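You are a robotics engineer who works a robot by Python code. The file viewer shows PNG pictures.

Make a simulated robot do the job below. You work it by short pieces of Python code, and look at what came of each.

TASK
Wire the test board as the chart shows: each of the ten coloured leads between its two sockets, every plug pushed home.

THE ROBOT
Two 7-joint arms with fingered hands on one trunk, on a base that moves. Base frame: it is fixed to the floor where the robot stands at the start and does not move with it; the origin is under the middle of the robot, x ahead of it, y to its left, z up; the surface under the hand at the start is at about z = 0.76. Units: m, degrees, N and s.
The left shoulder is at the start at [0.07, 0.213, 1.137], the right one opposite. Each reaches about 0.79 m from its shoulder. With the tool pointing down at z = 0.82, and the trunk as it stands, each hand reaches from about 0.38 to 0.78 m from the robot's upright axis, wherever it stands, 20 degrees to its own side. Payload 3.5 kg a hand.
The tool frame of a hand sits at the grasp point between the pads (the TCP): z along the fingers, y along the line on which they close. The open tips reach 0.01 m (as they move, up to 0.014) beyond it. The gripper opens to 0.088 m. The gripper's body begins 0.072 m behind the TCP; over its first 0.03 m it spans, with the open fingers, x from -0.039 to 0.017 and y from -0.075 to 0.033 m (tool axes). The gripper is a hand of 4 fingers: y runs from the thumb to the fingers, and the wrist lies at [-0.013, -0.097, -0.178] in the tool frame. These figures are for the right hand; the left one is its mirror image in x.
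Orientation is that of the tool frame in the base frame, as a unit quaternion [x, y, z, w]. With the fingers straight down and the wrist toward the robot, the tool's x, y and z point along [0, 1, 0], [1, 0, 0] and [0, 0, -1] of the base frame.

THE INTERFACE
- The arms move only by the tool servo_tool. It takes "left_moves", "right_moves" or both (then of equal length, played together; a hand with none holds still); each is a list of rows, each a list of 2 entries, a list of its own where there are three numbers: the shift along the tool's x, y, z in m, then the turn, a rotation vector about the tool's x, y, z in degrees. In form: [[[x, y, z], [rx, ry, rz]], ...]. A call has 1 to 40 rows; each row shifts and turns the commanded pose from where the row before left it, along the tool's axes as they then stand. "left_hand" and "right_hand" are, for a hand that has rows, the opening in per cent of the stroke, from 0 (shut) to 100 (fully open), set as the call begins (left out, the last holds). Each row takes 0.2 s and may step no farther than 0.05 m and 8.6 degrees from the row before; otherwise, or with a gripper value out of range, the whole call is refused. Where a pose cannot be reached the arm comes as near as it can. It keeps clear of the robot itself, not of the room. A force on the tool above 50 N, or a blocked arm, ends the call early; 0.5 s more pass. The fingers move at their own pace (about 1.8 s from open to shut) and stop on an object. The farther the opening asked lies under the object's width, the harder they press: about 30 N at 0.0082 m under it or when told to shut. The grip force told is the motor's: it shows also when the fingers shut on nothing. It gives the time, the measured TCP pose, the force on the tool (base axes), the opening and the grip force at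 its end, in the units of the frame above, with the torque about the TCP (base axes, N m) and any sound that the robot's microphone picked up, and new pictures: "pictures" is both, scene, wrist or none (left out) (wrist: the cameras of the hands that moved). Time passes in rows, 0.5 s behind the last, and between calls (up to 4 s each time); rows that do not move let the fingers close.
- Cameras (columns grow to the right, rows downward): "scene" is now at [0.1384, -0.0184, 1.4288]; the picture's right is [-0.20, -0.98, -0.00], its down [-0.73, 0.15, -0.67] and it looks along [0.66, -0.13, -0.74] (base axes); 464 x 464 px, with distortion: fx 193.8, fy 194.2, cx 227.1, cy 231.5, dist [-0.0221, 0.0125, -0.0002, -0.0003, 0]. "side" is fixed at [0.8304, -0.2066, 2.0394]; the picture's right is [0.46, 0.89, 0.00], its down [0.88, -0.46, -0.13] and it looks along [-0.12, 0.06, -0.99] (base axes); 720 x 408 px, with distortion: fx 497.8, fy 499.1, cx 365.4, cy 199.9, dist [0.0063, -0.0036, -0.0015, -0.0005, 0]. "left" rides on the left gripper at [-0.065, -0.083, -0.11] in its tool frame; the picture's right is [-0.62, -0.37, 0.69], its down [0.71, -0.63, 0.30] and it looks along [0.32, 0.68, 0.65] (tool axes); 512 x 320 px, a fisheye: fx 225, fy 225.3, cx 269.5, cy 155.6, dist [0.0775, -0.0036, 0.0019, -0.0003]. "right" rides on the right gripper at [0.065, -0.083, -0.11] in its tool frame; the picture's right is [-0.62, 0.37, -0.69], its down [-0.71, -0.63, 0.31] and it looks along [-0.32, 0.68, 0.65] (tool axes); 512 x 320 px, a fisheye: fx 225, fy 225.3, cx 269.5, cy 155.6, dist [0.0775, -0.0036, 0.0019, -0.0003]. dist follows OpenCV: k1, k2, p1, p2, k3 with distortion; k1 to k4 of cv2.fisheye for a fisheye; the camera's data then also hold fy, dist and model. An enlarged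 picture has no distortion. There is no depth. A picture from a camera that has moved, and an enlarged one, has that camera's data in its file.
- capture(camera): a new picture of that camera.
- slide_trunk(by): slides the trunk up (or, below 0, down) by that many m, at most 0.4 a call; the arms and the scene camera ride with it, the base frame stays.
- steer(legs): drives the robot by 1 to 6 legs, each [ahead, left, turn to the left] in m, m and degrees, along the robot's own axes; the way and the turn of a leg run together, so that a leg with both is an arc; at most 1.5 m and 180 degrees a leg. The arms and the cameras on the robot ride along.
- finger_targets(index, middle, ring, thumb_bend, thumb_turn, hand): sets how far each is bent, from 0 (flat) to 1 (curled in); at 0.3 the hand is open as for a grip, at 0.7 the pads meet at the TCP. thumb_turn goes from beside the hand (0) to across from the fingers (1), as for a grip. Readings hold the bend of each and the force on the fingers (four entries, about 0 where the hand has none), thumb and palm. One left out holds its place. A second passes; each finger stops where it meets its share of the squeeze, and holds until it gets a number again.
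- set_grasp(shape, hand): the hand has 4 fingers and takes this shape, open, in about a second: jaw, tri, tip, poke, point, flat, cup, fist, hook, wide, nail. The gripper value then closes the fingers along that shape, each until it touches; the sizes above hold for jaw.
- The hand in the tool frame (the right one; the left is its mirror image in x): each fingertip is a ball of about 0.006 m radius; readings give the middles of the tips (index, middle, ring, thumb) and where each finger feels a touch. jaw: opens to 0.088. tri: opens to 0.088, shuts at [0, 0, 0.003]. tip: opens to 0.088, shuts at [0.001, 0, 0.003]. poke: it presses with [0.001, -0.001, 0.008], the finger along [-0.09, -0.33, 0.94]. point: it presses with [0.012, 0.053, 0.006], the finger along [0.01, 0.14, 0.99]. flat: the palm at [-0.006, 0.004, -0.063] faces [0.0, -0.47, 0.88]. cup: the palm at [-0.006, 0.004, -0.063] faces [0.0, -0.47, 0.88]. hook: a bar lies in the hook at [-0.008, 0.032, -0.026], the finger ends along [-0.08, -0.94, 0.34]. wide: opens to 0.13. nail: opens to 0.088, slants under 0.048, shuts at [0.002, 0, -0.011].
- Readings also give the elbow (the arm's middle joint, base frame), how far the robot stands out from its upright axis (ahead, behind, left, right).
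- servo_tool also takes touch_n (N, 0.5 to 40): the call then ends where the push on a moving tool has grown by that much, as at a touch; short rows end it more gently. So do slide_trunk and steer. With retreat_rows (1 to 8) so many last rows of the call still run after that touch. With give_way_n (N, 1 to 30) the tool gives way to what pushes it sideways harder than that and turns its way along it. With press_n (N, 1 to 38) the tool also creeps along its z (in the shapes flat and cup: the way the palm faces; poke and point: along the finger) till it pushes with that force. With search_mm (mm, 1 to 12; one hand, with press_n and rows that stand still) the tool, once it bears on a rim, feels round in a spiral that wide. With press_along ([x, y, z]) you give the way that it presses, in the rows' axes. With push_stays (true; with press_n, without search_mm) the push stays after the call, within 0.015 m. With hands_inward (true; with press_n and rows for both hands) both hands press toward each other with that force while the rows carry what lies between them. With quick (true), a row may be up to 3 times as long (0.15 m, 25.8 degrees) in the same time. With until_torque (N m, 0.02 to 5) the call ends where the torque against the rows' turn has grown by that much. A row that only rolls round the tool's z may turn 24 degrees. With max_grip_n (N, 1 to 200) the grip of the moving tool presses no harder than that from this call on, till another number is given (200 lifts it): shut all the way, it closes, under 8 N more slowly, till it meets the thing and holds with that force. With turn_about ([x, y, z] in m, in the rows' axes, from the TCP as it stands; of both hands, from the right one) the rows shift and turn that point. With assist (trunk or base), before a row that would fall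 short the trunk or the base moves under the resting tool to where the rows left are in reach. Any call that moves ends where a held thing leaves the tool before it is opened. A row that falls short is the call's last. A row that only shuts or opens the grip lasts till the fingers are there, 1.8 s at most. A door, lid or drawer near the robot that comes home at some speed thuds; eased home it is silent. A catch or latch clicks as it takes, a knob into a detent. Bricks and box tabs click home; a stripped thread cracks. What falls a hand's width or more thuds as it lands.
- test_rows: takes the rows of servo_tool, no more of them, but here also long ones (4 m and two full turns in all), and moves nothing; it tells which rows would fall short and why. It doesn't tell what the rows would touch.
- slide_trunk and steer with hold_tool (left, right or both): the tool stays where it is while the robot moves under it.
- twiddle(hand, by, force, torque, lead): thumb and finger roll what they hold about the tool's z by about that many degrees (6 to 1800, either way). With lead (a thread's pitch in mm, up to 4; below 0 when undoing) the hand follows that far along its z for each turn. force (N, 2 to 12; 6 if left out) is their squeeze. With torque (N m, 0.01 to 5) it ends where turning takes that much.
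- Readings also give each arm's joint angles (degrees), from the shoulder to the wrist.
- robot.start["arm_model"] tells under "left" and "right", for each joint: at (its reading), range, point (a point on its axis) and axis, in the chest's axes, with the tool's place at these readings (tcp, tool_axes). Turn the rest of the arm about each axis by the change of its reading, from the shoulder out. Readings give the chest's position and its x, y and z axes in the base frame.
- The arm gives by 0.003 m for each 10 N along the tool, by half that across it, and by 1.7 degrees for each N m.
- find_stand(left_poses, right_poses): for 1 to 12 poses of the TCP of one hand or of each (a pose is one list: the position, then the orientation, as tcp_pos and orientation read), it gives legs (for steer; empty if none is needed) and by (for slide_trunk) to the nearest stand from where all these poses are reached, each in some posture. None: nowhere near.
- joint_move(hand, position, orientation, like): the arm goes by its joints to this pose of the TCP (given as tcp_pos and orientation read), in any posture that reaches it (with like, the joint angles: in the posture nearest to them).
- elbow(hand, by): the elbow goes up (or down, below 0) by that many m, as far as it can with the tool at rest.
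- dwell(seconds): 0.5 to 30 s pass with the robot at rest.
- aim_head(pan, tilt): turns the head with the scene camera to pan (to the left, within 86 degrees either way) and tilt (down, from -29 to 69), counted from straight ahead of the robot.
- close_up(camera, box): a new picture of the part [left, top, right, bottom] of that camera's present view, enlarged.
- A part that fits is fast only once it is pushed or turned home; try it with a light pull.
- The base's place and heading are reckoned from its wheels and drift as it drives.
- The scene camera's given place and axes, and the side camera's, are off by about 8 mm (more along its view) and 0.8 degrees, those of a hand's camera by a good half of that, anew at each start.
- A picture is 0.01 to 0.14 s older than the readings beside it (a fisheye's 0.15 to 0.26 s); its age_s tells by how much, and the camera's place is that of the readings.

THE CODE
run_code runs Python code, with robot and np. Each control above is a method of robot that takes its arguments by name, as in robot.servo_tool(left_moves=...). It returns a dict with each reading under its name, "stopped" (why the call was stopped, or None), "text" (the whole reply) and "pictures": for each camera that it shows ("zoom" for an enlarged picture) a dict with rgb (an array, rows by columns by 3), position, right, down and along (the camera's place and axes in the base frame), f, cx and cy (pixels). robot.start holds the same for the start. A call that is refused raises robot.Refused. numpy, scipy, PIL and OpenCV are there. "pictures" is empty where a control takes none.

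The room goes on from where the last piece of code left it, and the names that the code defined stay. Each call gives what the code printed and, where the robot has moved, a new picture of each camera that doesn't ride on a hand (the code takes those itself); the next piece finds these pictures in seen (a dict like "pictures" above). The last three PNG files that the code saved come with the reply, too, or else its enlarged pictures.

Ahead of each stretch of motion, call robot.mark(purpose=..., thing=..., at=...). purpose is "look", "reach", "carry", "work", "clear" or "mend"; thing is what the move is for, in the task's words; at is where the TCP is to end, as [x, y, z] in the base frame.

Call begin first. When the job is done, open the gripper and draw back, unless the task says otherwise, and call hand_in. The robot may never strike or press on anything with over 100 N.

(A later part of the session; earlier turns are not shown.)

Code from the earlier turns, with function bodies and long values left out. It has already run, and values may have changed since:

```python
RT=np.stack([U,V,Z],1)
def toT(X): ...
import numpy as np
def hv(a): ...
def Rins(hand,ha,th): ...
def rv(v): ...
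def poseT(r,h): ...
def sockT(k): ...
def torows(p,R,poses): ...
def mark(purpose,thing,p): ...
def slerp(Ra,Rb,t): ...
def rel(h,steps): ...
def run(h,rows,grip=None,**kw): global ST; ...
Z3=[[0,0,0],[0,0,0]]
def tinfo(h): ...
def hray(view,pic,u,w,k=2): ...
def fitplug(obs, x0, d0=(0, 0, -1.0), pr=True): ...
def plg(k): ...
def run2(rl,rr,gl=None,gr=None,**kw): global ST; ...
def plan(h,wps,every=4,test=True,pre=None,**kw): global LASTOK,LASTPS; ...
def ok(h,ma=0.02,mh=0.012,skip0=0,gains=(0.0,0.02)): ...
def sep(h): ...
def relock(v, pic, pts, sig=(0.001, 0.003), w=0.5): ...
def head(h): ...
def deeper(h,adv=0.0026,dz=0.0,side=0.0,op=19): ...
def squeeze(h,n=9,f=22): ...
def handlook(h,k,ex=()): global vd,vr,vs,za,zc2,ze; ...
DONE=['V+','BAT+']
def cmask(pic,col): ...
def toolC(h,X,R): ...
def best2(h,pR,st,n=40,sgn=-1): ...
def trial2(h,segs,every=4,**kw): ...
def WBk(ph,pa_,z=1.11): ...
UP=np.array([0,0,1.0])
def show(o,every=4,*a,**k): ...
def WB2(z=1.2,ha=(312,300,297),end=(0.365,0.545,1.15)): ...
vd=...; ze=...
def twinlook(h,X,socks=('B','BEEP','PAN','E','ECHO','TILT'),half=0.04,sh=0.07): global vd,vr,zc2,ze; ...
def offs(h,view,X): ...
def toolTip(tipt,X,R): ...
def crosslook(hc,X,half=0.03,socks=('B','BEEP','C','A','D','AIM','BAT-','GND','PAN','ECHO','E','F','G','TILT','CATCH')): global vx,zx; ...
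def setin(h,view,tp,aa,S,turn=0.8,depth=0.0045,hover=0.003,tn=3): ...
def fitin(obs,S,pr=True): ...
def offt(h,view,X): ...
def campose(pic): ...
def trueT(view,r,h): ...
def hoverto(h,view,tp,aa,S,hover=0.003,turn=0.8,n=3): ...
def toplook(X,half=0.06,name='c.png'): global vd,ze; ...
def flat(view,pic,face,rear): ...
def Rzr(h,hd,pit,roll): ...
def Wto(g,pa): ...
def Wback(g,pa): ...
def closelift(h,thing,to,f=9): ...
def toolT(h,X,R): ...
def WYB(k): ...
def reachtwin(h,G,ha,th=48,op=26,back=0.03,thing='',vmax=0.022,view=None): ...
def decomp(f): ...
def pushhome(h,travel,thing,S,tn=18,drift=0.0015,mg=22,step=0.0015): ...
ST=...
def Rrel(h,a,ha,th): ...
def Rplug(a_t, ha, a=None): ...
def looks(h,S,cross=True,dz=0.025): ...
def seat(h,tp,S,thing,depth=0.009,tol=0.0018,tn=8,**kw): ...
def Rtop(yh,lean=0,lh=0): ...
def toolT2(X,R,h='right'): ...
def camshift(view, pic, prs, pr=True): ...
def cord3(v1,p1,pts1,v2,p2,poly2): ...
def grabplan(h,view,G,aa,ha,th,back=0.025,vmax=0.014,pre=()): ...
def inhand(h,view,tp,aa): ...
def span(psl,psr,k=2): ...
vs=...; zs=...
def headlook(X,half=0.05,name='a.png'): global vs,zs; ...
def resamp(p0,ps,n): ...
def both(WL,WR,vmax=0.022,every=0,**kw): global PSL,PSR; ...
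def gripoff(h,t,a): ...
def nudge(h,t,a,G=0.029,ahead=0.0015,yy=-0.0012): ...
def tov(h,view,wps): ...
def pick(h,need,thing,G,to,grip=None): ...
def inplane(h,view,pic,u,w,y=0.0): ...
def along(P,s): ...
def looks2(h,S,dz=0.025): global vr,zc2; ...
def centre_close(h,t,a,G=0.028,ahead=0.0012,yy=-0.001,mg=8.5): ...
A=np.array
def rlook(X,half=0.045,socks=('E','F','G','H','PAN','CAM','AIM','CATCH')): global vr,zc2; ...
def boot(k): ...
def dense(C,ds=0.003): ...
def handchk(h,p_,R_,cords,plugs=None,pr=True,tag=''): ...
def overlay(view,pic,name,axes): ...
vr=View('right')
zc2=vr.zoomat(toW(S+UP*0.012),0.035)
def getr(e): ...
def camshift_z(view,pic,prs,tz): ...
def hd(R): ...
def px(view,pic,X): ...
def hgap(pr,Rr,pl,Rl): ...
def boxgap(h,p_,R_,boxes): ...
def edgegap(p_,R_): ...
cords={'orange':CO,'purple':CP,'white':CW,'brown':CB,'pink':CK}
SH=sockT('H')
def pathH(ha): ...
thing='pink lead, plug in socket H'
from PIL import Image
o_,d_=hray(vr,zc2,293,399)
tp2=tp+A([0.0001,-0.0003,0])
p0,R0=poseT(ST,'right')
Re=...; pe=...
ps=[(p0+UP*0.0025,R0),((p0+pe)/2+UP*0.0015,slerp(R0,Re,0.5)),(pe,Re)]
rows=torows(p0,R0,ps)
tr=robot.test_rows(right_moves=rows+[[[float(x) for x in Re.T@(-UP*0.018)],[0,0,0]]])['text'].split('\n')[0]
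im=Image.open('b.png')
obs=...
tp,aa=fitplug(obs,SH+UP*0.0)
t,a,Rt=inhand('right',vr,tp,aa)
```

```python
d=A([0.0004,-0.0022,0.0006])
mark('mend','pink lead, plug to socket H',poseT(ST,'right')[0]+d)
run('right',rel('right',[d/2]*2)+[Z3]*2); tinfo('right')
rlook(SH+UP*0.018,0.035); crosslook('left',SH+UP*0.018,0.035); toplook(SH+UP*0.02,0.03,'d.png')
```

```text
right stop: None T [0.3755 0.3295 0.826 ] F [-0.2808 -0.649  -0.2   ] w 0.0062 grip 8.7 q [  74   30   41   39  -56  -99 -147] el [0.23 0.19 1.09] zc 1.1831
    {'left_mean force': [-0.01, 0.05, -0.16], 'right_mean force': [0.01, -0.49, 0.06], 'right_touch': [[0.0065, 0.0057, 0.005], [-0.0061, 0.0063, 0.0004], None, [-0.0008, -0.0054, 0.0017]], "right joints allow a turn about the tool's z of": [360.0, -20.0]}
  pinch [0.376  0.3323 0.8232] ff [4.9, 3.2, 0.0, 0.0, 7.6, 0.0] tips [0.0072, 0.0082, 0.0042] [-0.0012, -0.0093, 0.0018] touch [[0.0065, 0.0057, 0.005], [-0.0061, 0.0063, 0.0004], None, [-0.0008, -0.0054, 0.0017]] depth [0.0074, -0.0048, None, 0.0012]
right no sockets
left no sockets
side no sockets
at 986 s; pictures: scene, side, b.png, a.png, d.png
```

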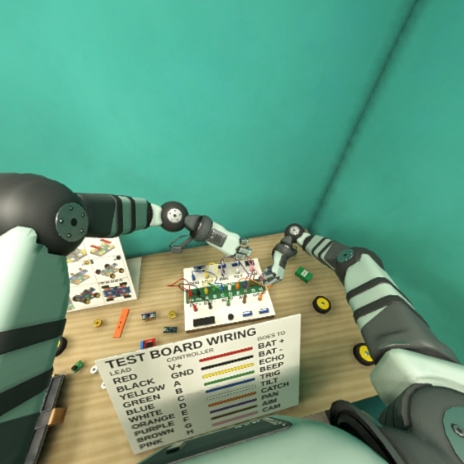

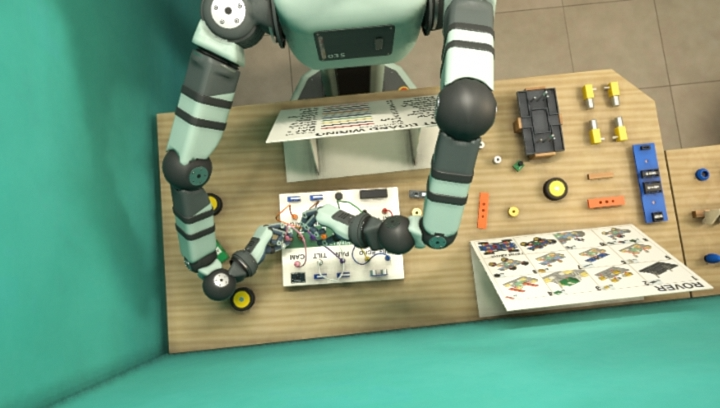

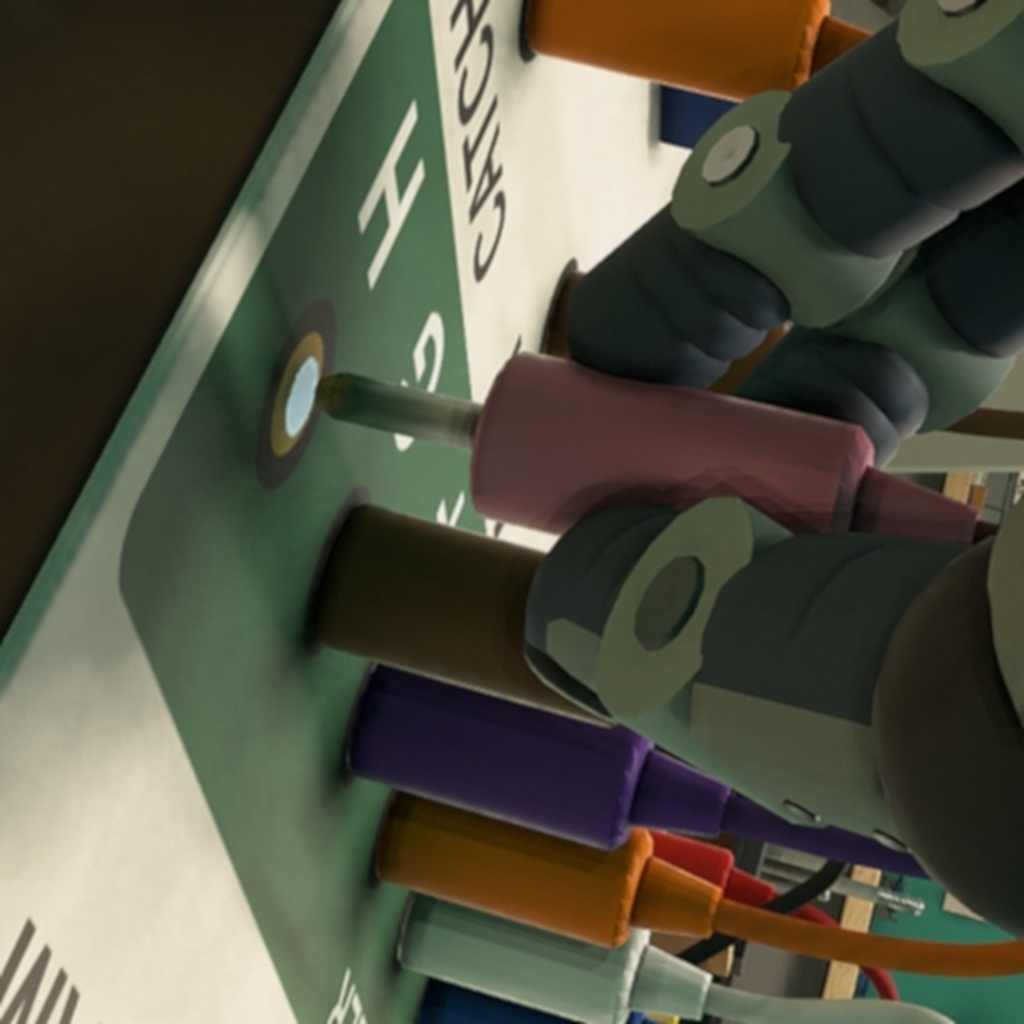

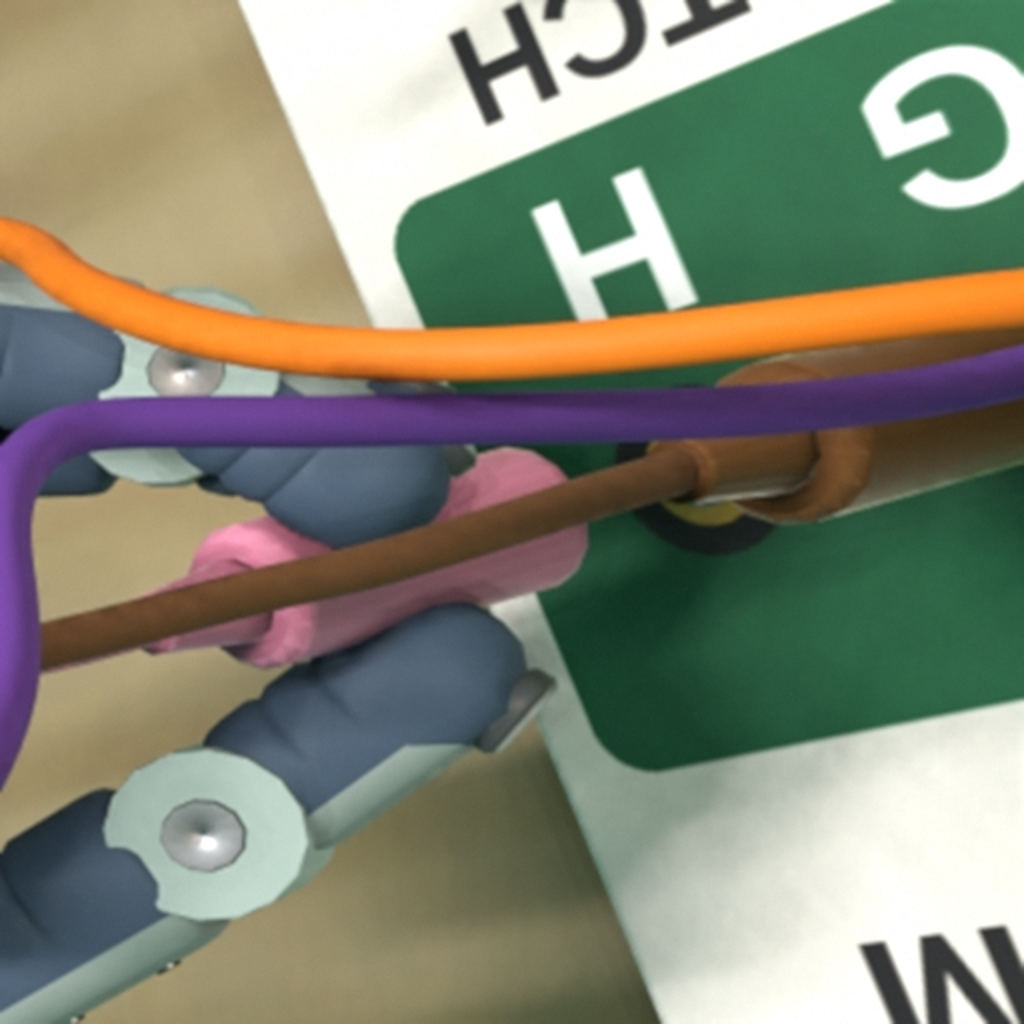

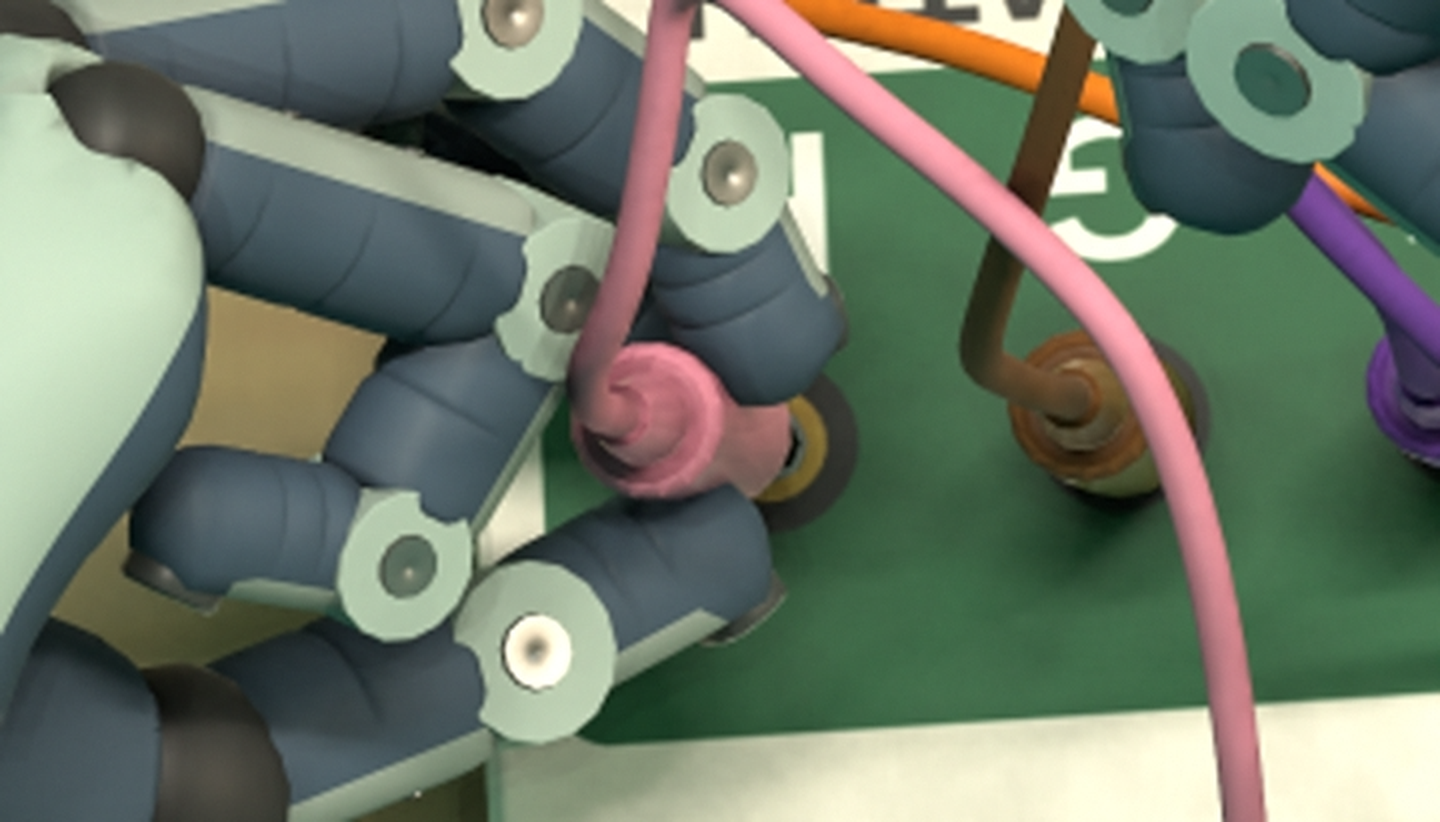

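```python
relock(vr,zc2,{'H':(297,393)})
relock(vx,zx,{'H':(701,469)})
relock(vd,ze,{'H':(767,442)})
obs=[(vr,zc2,'tip',318,393),(vr,zc2,'face',497,433),(vr,zc2,'rear',853,515),(vx,zx,'rear',255,594),(vx,zx,'face',516,521),(vd,ze,'rear',648,420),(vd,ze,'boot',616,412),(vd,ze,'face',714,434)]
tp,aa=fitplug(obs,SH+UP*0.0)
print((tp-SH)*1000)
t,a,Rt=inhand('right',vr,tp,aa); print(gripoff('right',t,a))
overlay(vr,zc2,'b.png',[(tp,aa,(0,255,0))]);overlay(vx,zx,'a.png',[(tp,aa,(0,255,0))]); overlay(vd,ze,'c2.png',[(tp,aa,(0,255,0))])
import dis
```

```text
relock right [1.7 0.3 0.6] [ 0.05 -0.03 -0.11] {'H': [-0.1, -0.0]}
relock left [-0.4 -0.9  0.9] [-0.24  0.1  -0.01] {'H': [-0.2, -0.2]}
relock side [ 0. -0. -0.] [-0. -0.  0.] {'H': [1.2, 0.2]}
plug tip [0.3756 0.3318 0.7997] dir [ 0.009  0.055 -0.998] tilt 3.2 heading 81 max res mm 0.65
[ 0.0954 -1.2786  2.1359]
in tool [ 0.0191 -0.0016  0.0204] [ 0.6783 -0.1167  0.7255] th 43.5
along 26.1 mm; tripod is ahead of the axis by 2.2, toward the fingers by -1.8
(np.float64(0.026062813262839213), np.float64(0.0021664518004520334), np.float64(-0.0017840125986073642))
at 986 s; pictures: b.png, a.png, c2.png
```

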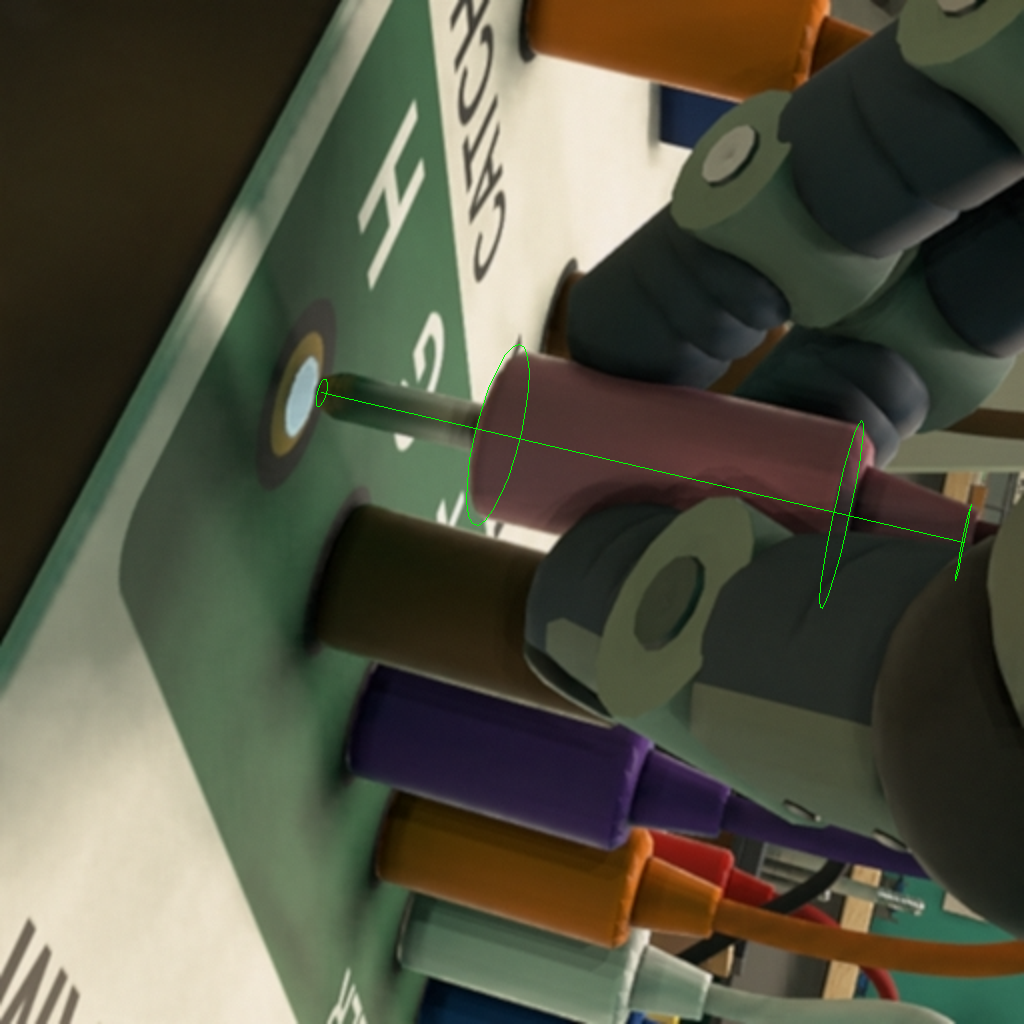

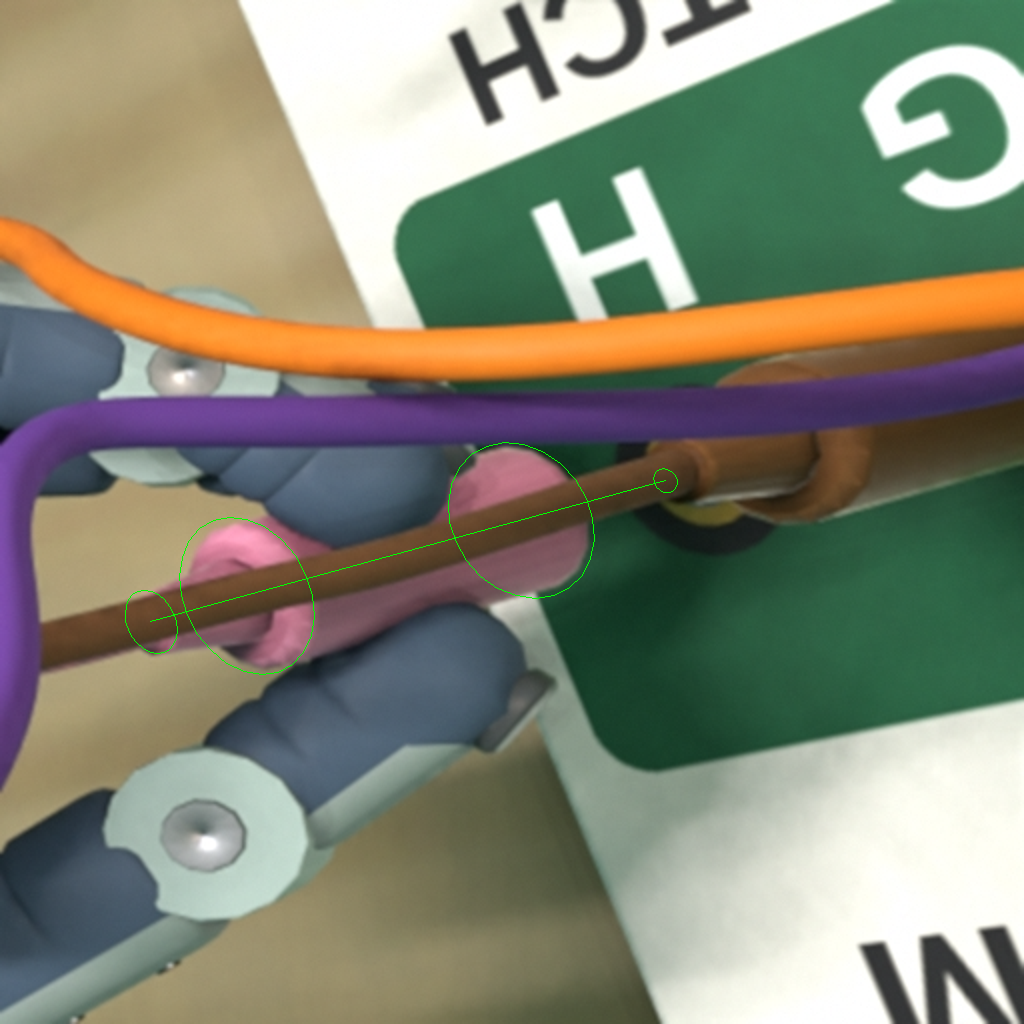

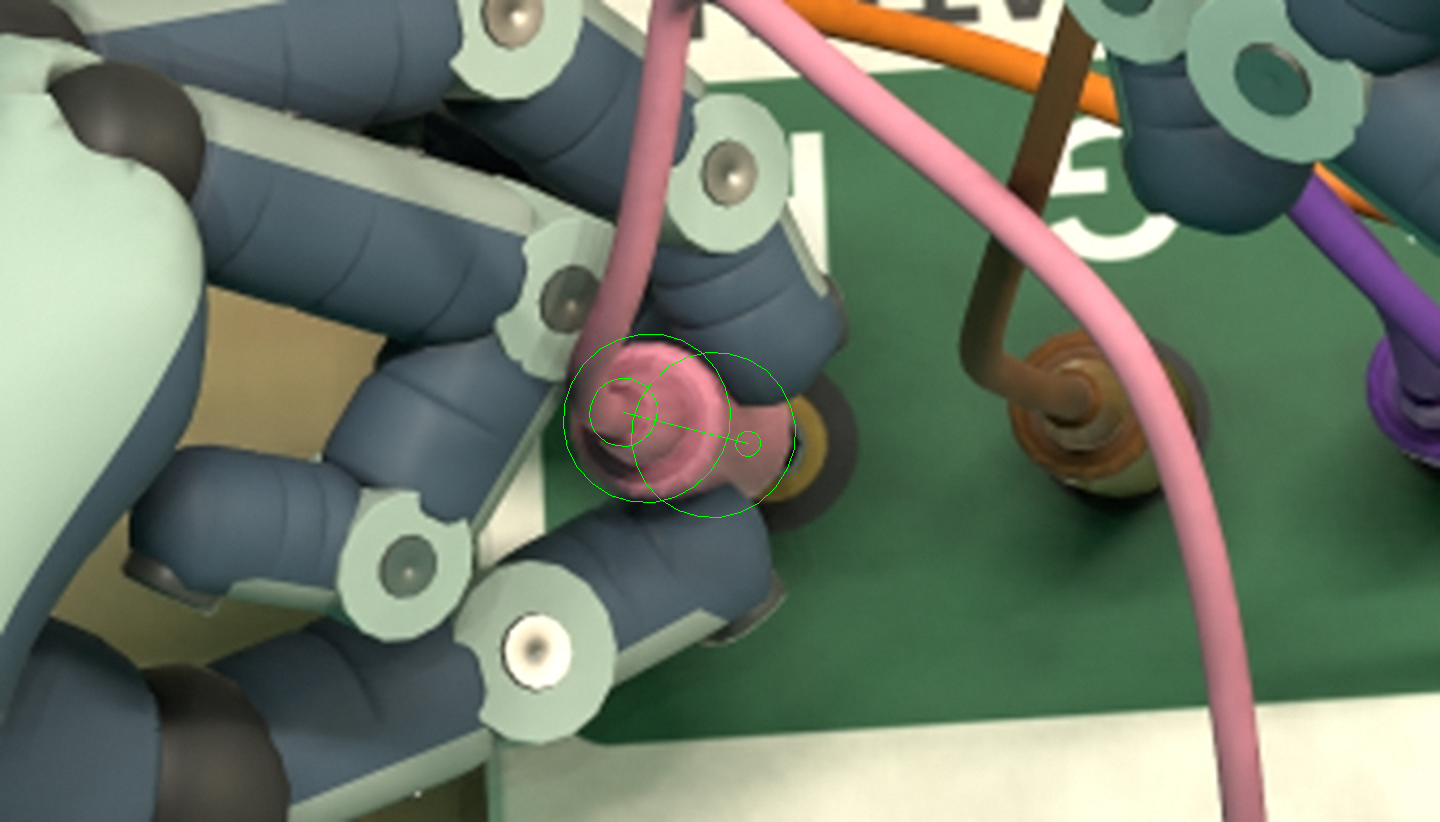

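```python
seat('right',SH+A([0.0001,-0.0006,0.0021]),SH,thing,depth=0.010,tol=0.0022,tn=7)
rlook(SH+UP*0.018,0.035); crosslook('left',SH+UP*0.018,0.035); toplook(SH+UP*0.02,0.03,'d.png')
```

```text
offset mm [-0.1  0.6 -2.1]
right stop: None T [0.3756 0.3296 0.8163] F [-0.9453  0.4861  6.    ] w 0.0062 grip 8.8 q [  72   29   42   36  -54 -100 -150] el [0.23 0.19 1.08] zc 1.1827
    {'right_touch': [[0.0057, 0.006, 0.0044], [-0.006, 0.0064, 0.0005], None, [-0.001, -0.0042, 0.0025]], "right joints allow a turn about the tool's z of": [320.0, -30.0]}
  pinch [0.376  0.3325 0.8135] ff [5.3, 4.4, 0.0, 0.0, 8.0, 0.0] tips [0.0072, 0.0082, 0.0042] [-0.0023, -0.0091, 0.0016] touch [[0.0057, 0.006, 0.0044], [-0.006, 0.0064, 0.0005], None, [-0.001, -0.0042, 0.0025]] depth [0.0064, -0.0047, None, 0.0015]
right no sockets
left no sockets
side no sockets
at 988 s; pictures: scene, side, b.png, a.png, d.png
```

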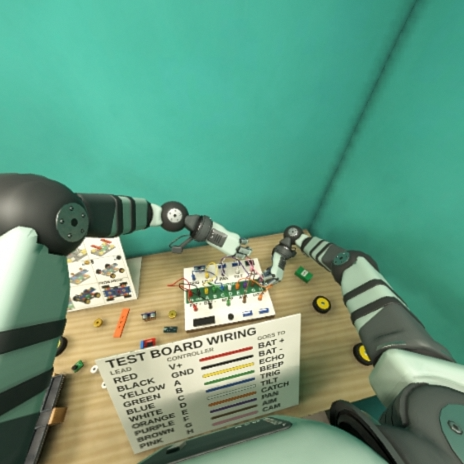

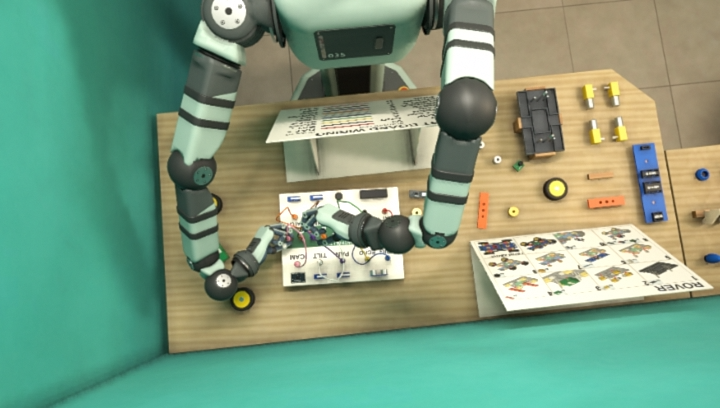

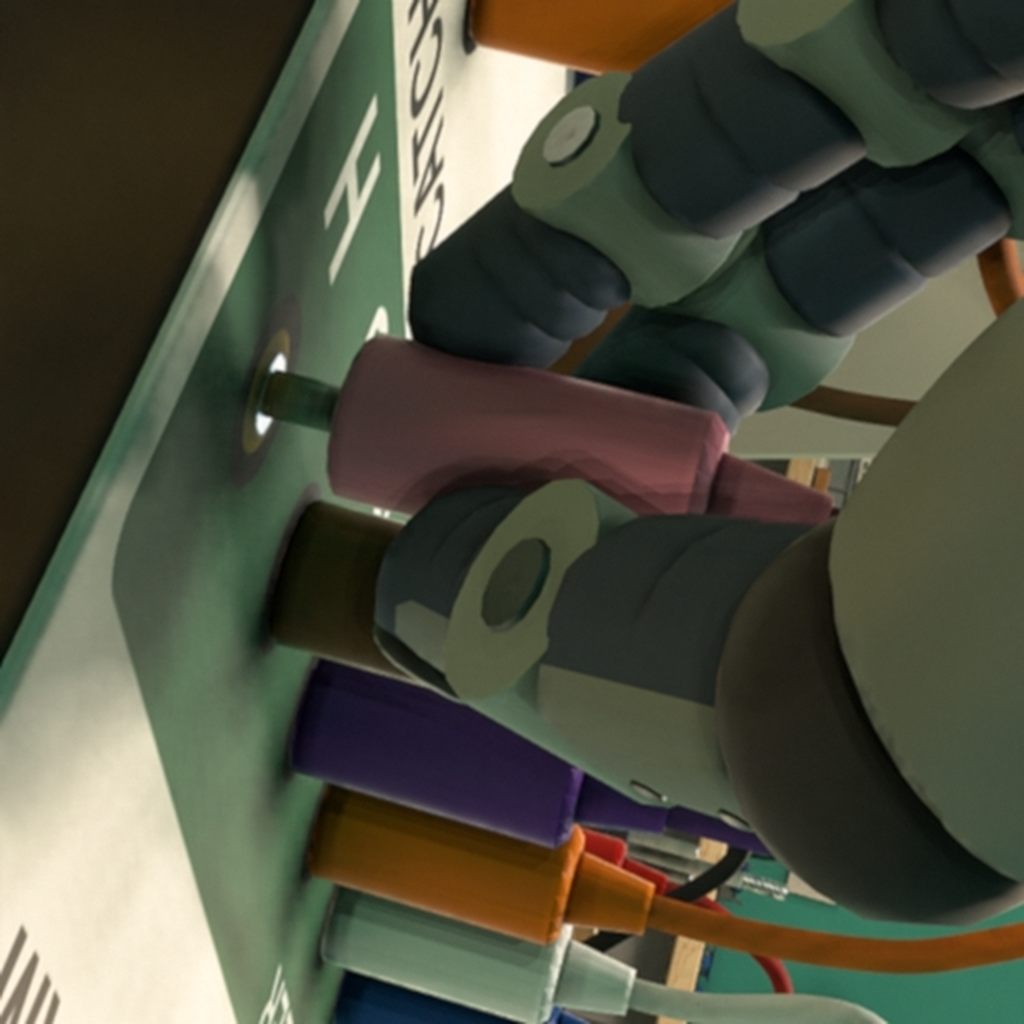

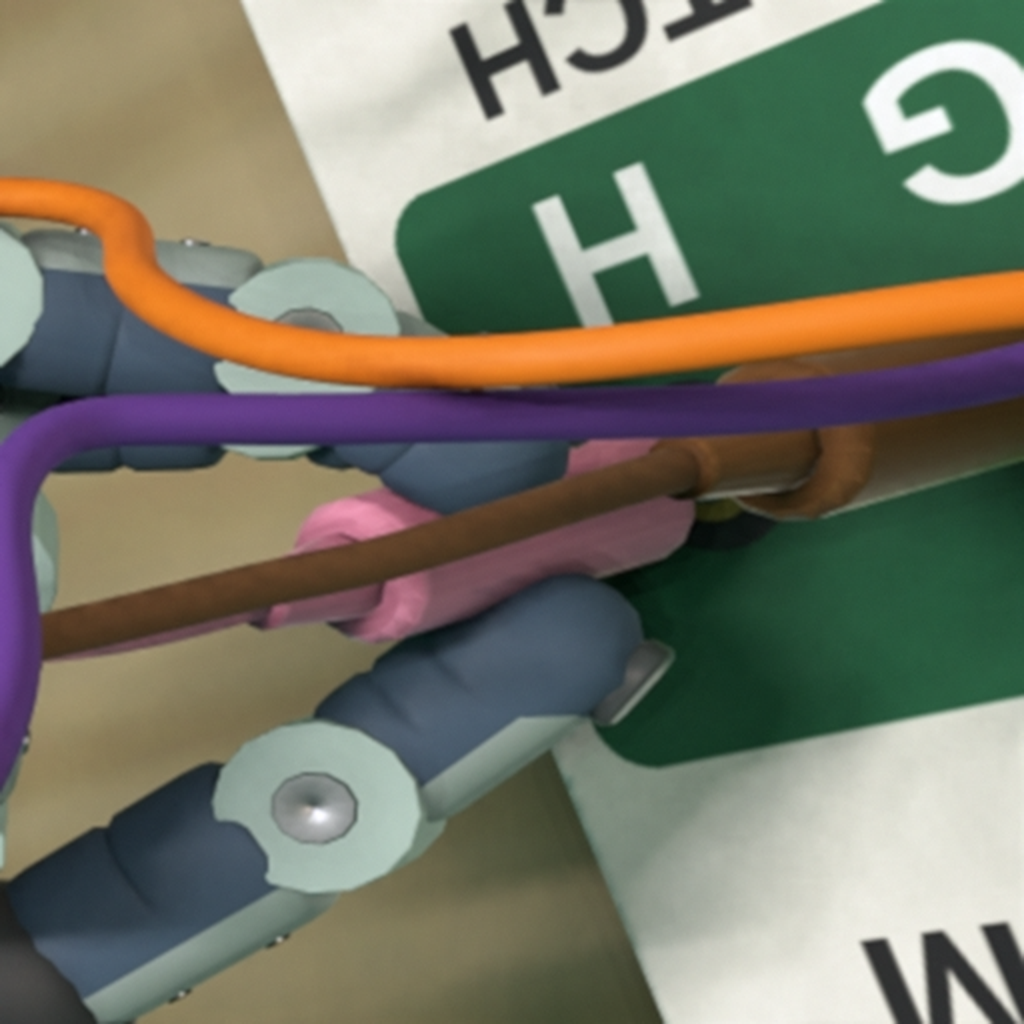

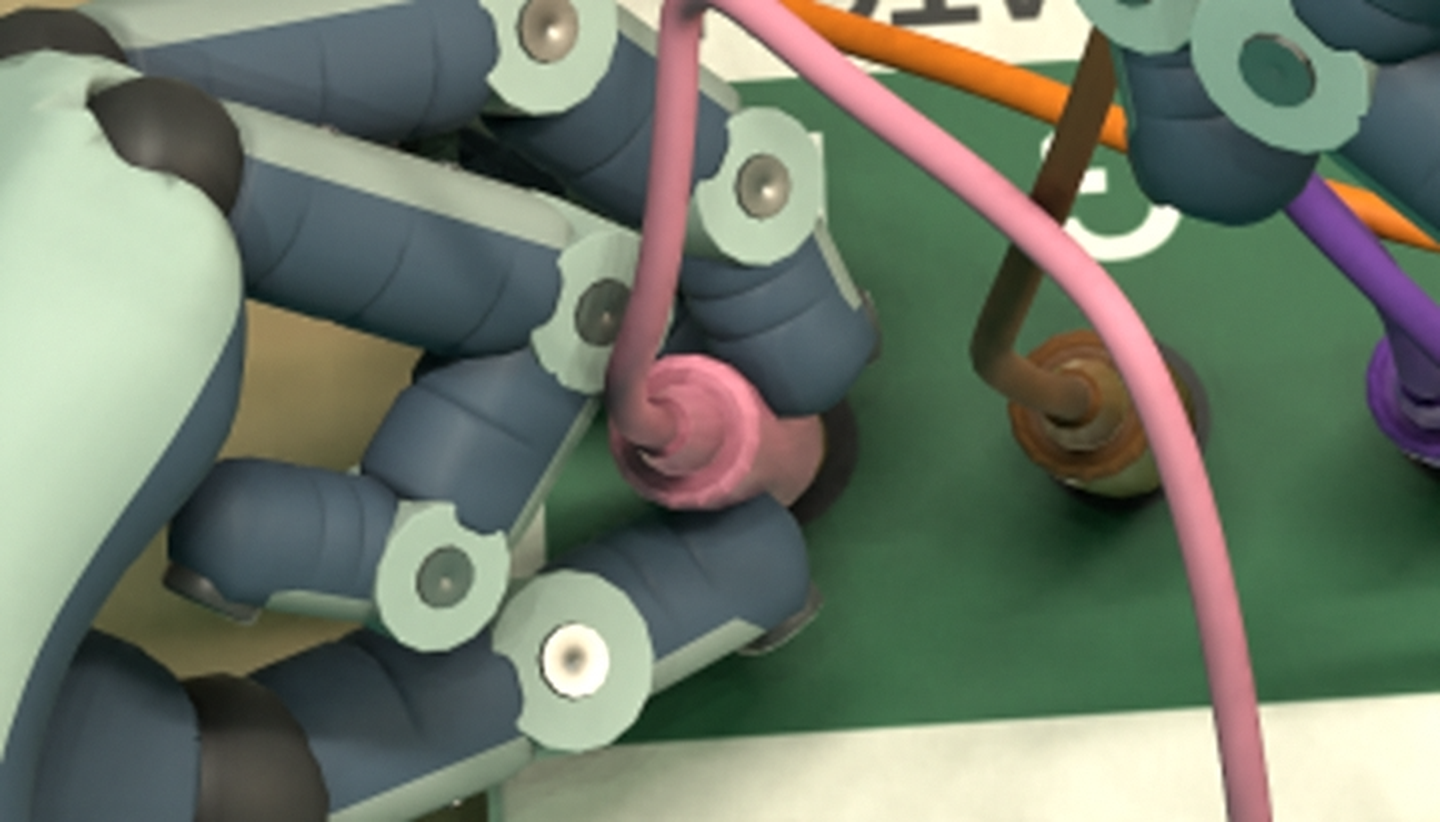

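```python
tr=robot.test_rows(right_moves=rel('right',[-UP*0.012]))['text'].split('\n')[0]; print(tr)
if 'every row is in reach' in tr:
    pushhome('right',0.012,thing,SH,tn=13,drift=-0.0006,mg=14)
    rlook(SH+UP*0.018,0.035); crosslook('left',SH+UP*0.018,0.035)
```

```text
every row is in reach
right stop: stopped in row 9 (right hand): the force on the tool changed by as much as was asked; the commanded pose now lies on the row's line, as far along as the tool got T [0.3763 0.3304 0.8096] F [-1.5169  1.658   4.    ] w 0.0048 grip 14.2 q [  70   28   43   34  -52 -100 -152] el [0.23 0.2  1.07] zc 1.1824
    {'right_touch': [[0.0049, 0.0069, 0.0045], [-0.0047, 0.0068, 0.0018], None, [-0.0024, -0.0042, 0.0014]], "right joints allow a turn about the tool's z of": [320.0, -30.0], 'heard': 'snap', 'stopped in row 9 (right hand)': "the force on the tool changed by as much as was asked; the commanded pose now lies on the row's line, as far along as the tool got"}
HEARD snap
  pinch [0.3768 0.3333 0.8068] ff [9.2, 7.6, 0.0, 0.0, 12.5, 0.0] tips [0.007, 0.0097, 0.0037] [-0.0019, -0.0085, 0.0019] touch [[0.0049, 0.0069, 0.0045], [-0.0047, 0.0068, 0.0018], None, [-0.0024, -0.0042, 0.0014]] depth [0.0058, -0.0029, None, -0.0003]
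right no sockets
left no sockets
at 991 s; pictures: scene, side, b.png, a.png
```

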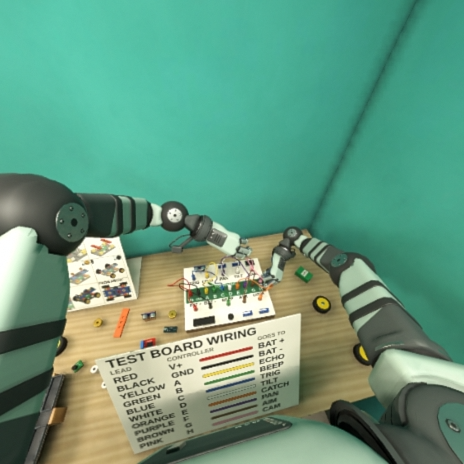

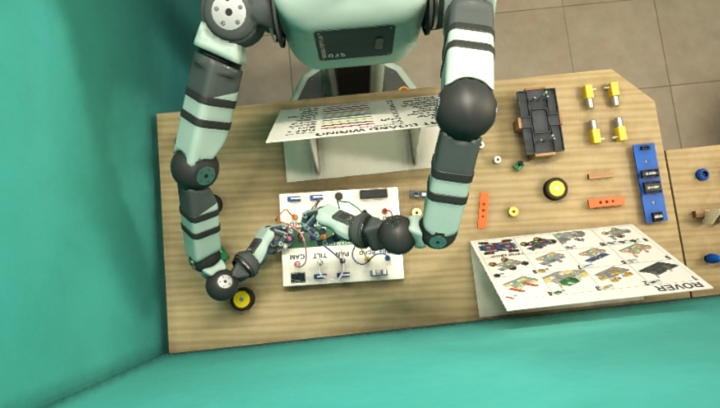

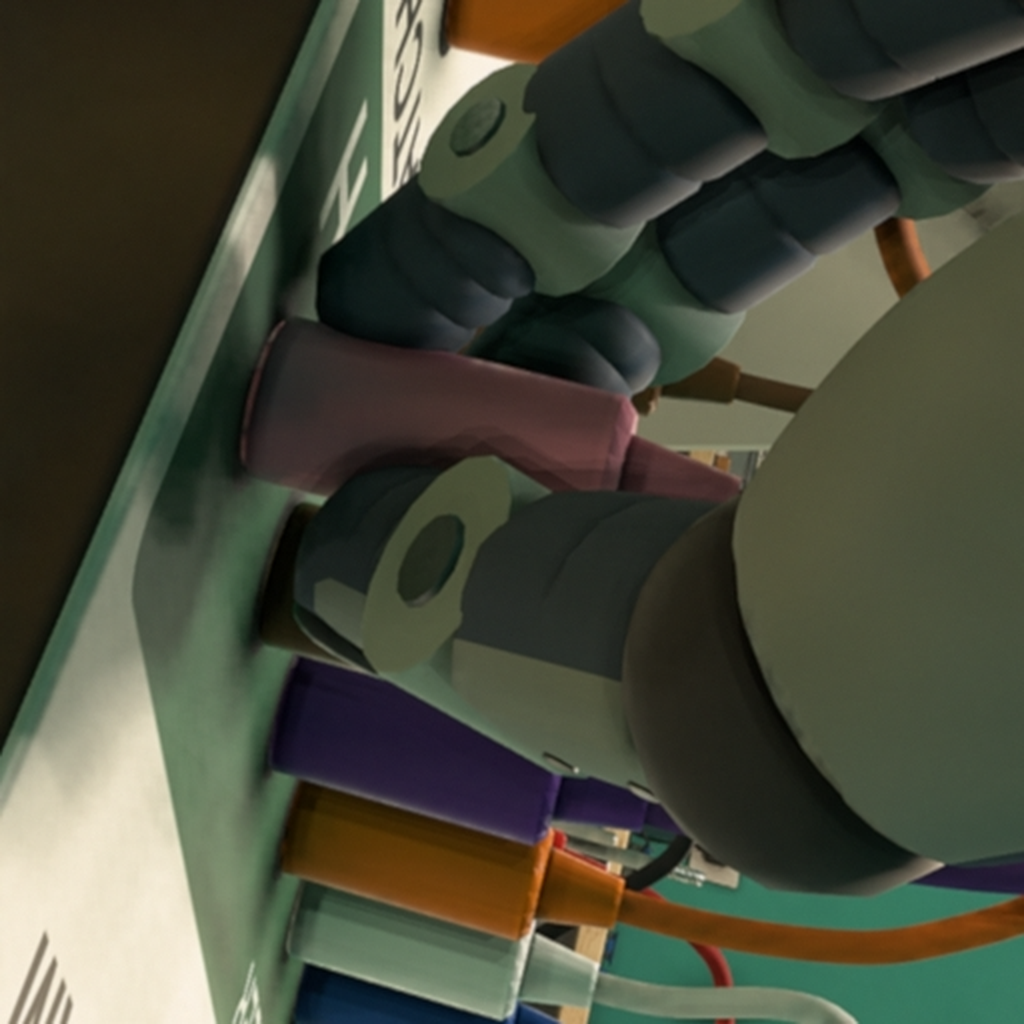

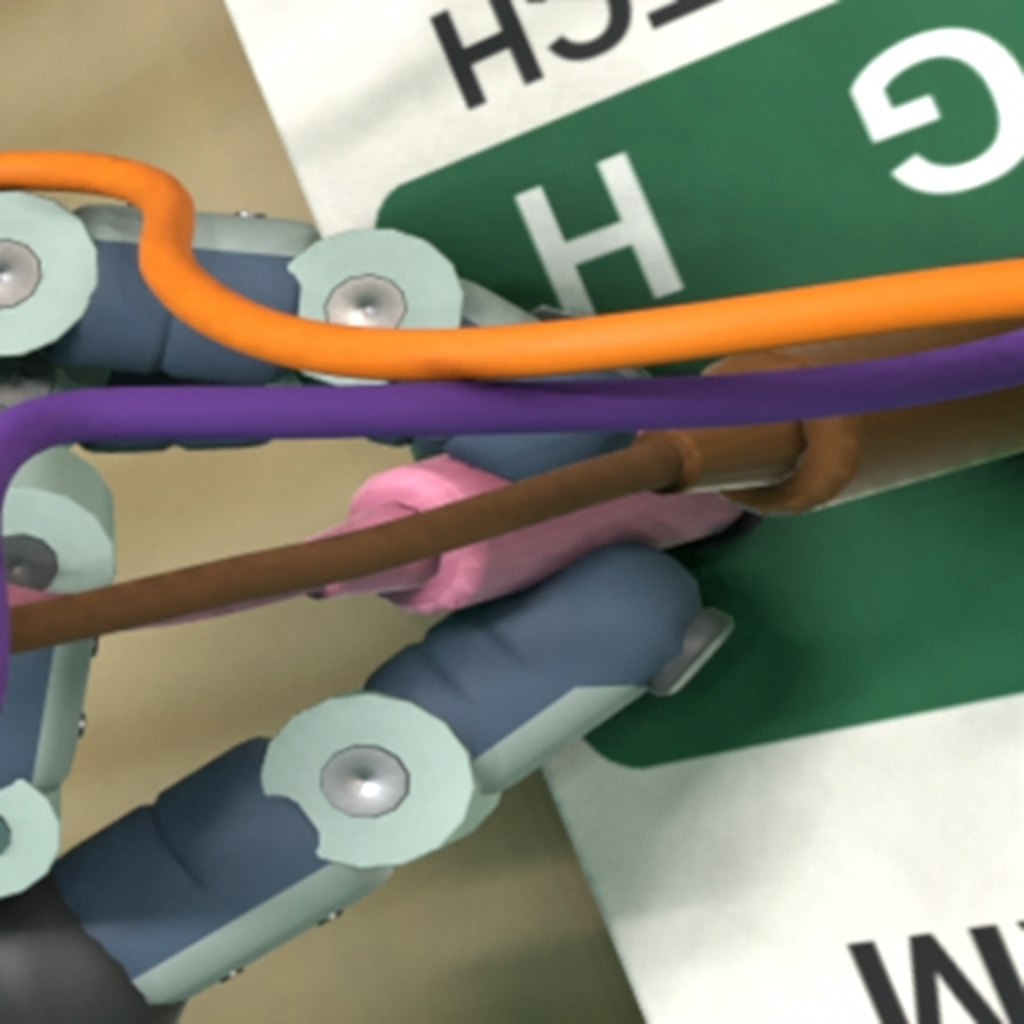

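```python
if 'H' not in DONE: DONE.append('H')
p,R=poseT(ST,'right')
W1=[(p-hv(86)*0.024+UP*0.006,R),(A([0.392,0.283,0.832]),R),(A([0.396,0.262,0.865]),slerp(R,Rins('right',70,45),0.4))]
rows1=plan('right',W1,pre=[(p+UP*0.003,R)]*3,vmax=0.016,every=0); ps1=LASTPS; print(ok('right',skip0=4))
for i,(p_,R_) in enumerate(ps1): handchk('right',p_,R_,{k:cords[k] for k in ('orange','brown','purple')},plugs=[k for k in DONE if k!='H'],tag='%d %s'%(i,np.round(p_,3)))
print(decomp(both)); print(decomp(run2))
```

```text
gain 0.0 arm 0.059 chart @7 hand -0.000 plugs @0 maxerr 0.000 end q [  76   37   47   35  -48 -107 -152]
gain 0.02 arm 0.062 chart @7 hand -0.000 plugs @0 maxerr 0.000 end q [  79   37   42   38  -44 -103 -157]
12 rows: every row is in reach
NOT RUN: margins too small or out of reach
False
0 [0.376 0.33  0.813] G 11 | orange 3 at [0.363 0.312 0.892] (tool [-0.042  0.019 -0.069]) len 0
1 [0.376 0.33  0.813] G 11 | orange 3 at [0.363 0.312 0.892] (tool [-0.042  0.019 -0.069]) len 0
2 [0.376 0.33  0.813] G 11 | orange 3 at [0.363 0.312 0.892] (tool [-0.042  0.019 -0.069]) len 0
3 [0.376 0.327 0.813] G 15
4 [0.375 0.316 0.814] 
5 [0.376 0.303 0.817] 
6 [0.384 0.293 0.823] 
7 [0.392 0.284 0.831] 
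8 [0.394 0.275 0.842] 
9 [0.396 0.268 0.853] 
10 [0.396 0.263 0.862] 
11 [0.396 0.262 0.865] 
plan('left',WL,every,vmax kw('every', 'vmax')); <BUILD_MAP >; <DICT_MERGE >; <CALL_FUNCTION_EX >; a=kw; psl=LASTPS; plan('right',WR,every,vmax kw('every', 'vmax')); <BUILD_MAP >; <DICT_MERGE >; <CALL_FUNCTION_EX >; b=kw; psr=LASTPS; n=max(len(psl),len(psr)); l0=poseT(ST,'left'); r0=poseT(ST,'right'); PSL=resamp(l0,psl,n); PSR=resamp(r0,psr,n); d=between(PSL,PSR); x=each(zip(PSL,PSR))#0; y=each(zip(PSL,PSR))#1;   append np.linalg.norm((x[0]-y[0])); <JUMP_BACKWARD to L1>; zip(PSL,PSR); y=y; x=x; print('hand distance',np.round([][[None,None,2]],3)); IF_FALSE a ->664; a; return [torows(l0[0],l0[1],PSL),torows(r0[0],r0[1],PSR),b,d]; ok; y=ok; x=('left',); <RERAISE >
n=max(len(rl),len(rr)); rl=(rl+([Z3]*(n-len(rl)))); rr=(rr+([Z3]*(n-len(rr)))); i=each(range(0,n,40)); a=dict(rl[i:(i+40)],rr[i:(i+40)] kw('left_moves', 'right_moves')); IF_FALSE (ibool(==)0) ->256; IF_NONE gl ->256; a['left_hand']=gl; IF_FALSE (ibool(==)0) ->282; IF_NONE gr ->282; a['right_hand']=gr; <BUILD_MAP >; <DICT_MERGE >; <DICT_MERGE >; <CALL_FUNCTION_EX >; ST=kw; IF_TRUE ST['stopped'] ->362; <JUMP_BACKWARD to L1>; a; <JUMP_FORWARD to L6>; (); rep('left'); rep('right'); return ST
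at 991 s; pictures: scene, side
```

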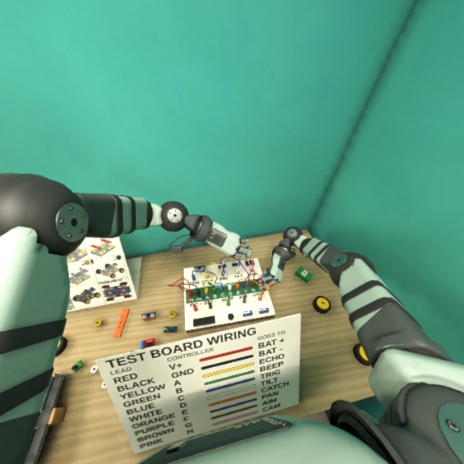

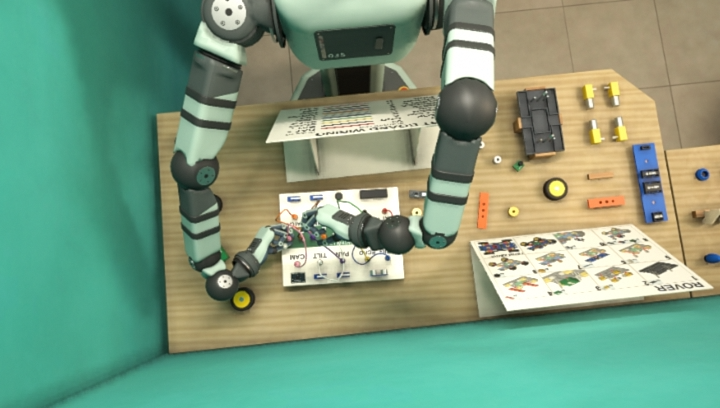

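```python
W1=[(p-hv(86)*0.024+UP*0.006,R),(A([0.392,0.283,0.834]),slerp(R,Rins('right',60,45),0.3))]
rows1=plan('right',W1,pre=[(p+UP*0.003,R)]*3,vmax=0.016,every=0); ps1=LASTPS
good=ok('right',skip0=6)
for i,(p_,R_) in enumerate(ps1): handchk('right',p_,R_,{k:cords[k] for k in ('orange','brown','purple')},plugs=[k for k in DONE if k!='H'],tag='%d %s'%(i,np.round(p_,3)))
if good:
    mark('clear','pink lead',W1[-1][0])
    run('right',rows1,25); print(ST.get('heard')); tinfo('right')
    headlook(SH+UP*0.05+A([0,-0.02,0]),0.09,'a.png'); toplook(SH+UP*0.04+A([0,-0.02,0]),0.07,'c.png')
```

```text
gain 0.0 arm 0.060 chart @2 hand -0.000 plugs @0 maxerr 0.000 end q [  72   34   46   34  -50 -101 -152]
gain 0.02 arm 0.063 chart @0 hand -0.000 plugs @0 maxerr 0.000 end q [  74   35   43   36  -47  -99 -155]
9 rows: every row is in reach
0 [0.376 0.33  0.813] G 11 | orange 3 at [0.363 0.312 0.892] (tool [-0.042  0.019 -0.069]) len 0
1 [0.376 0.33  0.813] G 11 | orange 3 at [0.363 0.312 0.892] (tool [-0.042  0.019 -0.069]) len 0
2 [0.376 0.33  0.813] G 11 | orange 3 at [0.363 0.312 0.892] (tool [-0.042  0.019 -0.069]) len 0
3 [0.376 0.327 0.813] 
4 [0.375 0.315 0.814] 
5 [0.376 0.3   0.818] 
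6 [0.383 0.289 0.826] 
7 [0.39  0.284 0.832] 
8 [0.392 0.283 0.834] 
right stop: None T [0.3911 0.2829 0.8331] F [0.5211 0.3139 0.4   ] w 0.0222 grip 0.0 q [  73   35   44   36  -52 -100 -150] el [0.22 0.17 1.09] zc 1.1826
    {"right joints allow a turn about the tool's z of": [320.0, -30.0]}
None
  pinch [0.3919 0.2857 0.8303] ff [0.1, 0.0, 0.0, 0.0, 0.0, 0.0] tips [0.0072, 0.0169, 0.003] [0.0004, -0.0177, 0.0029] touch None depth None
scene no sockets
side no sockets
at 993 s; pictures: scene, side, a.png, c.png
```

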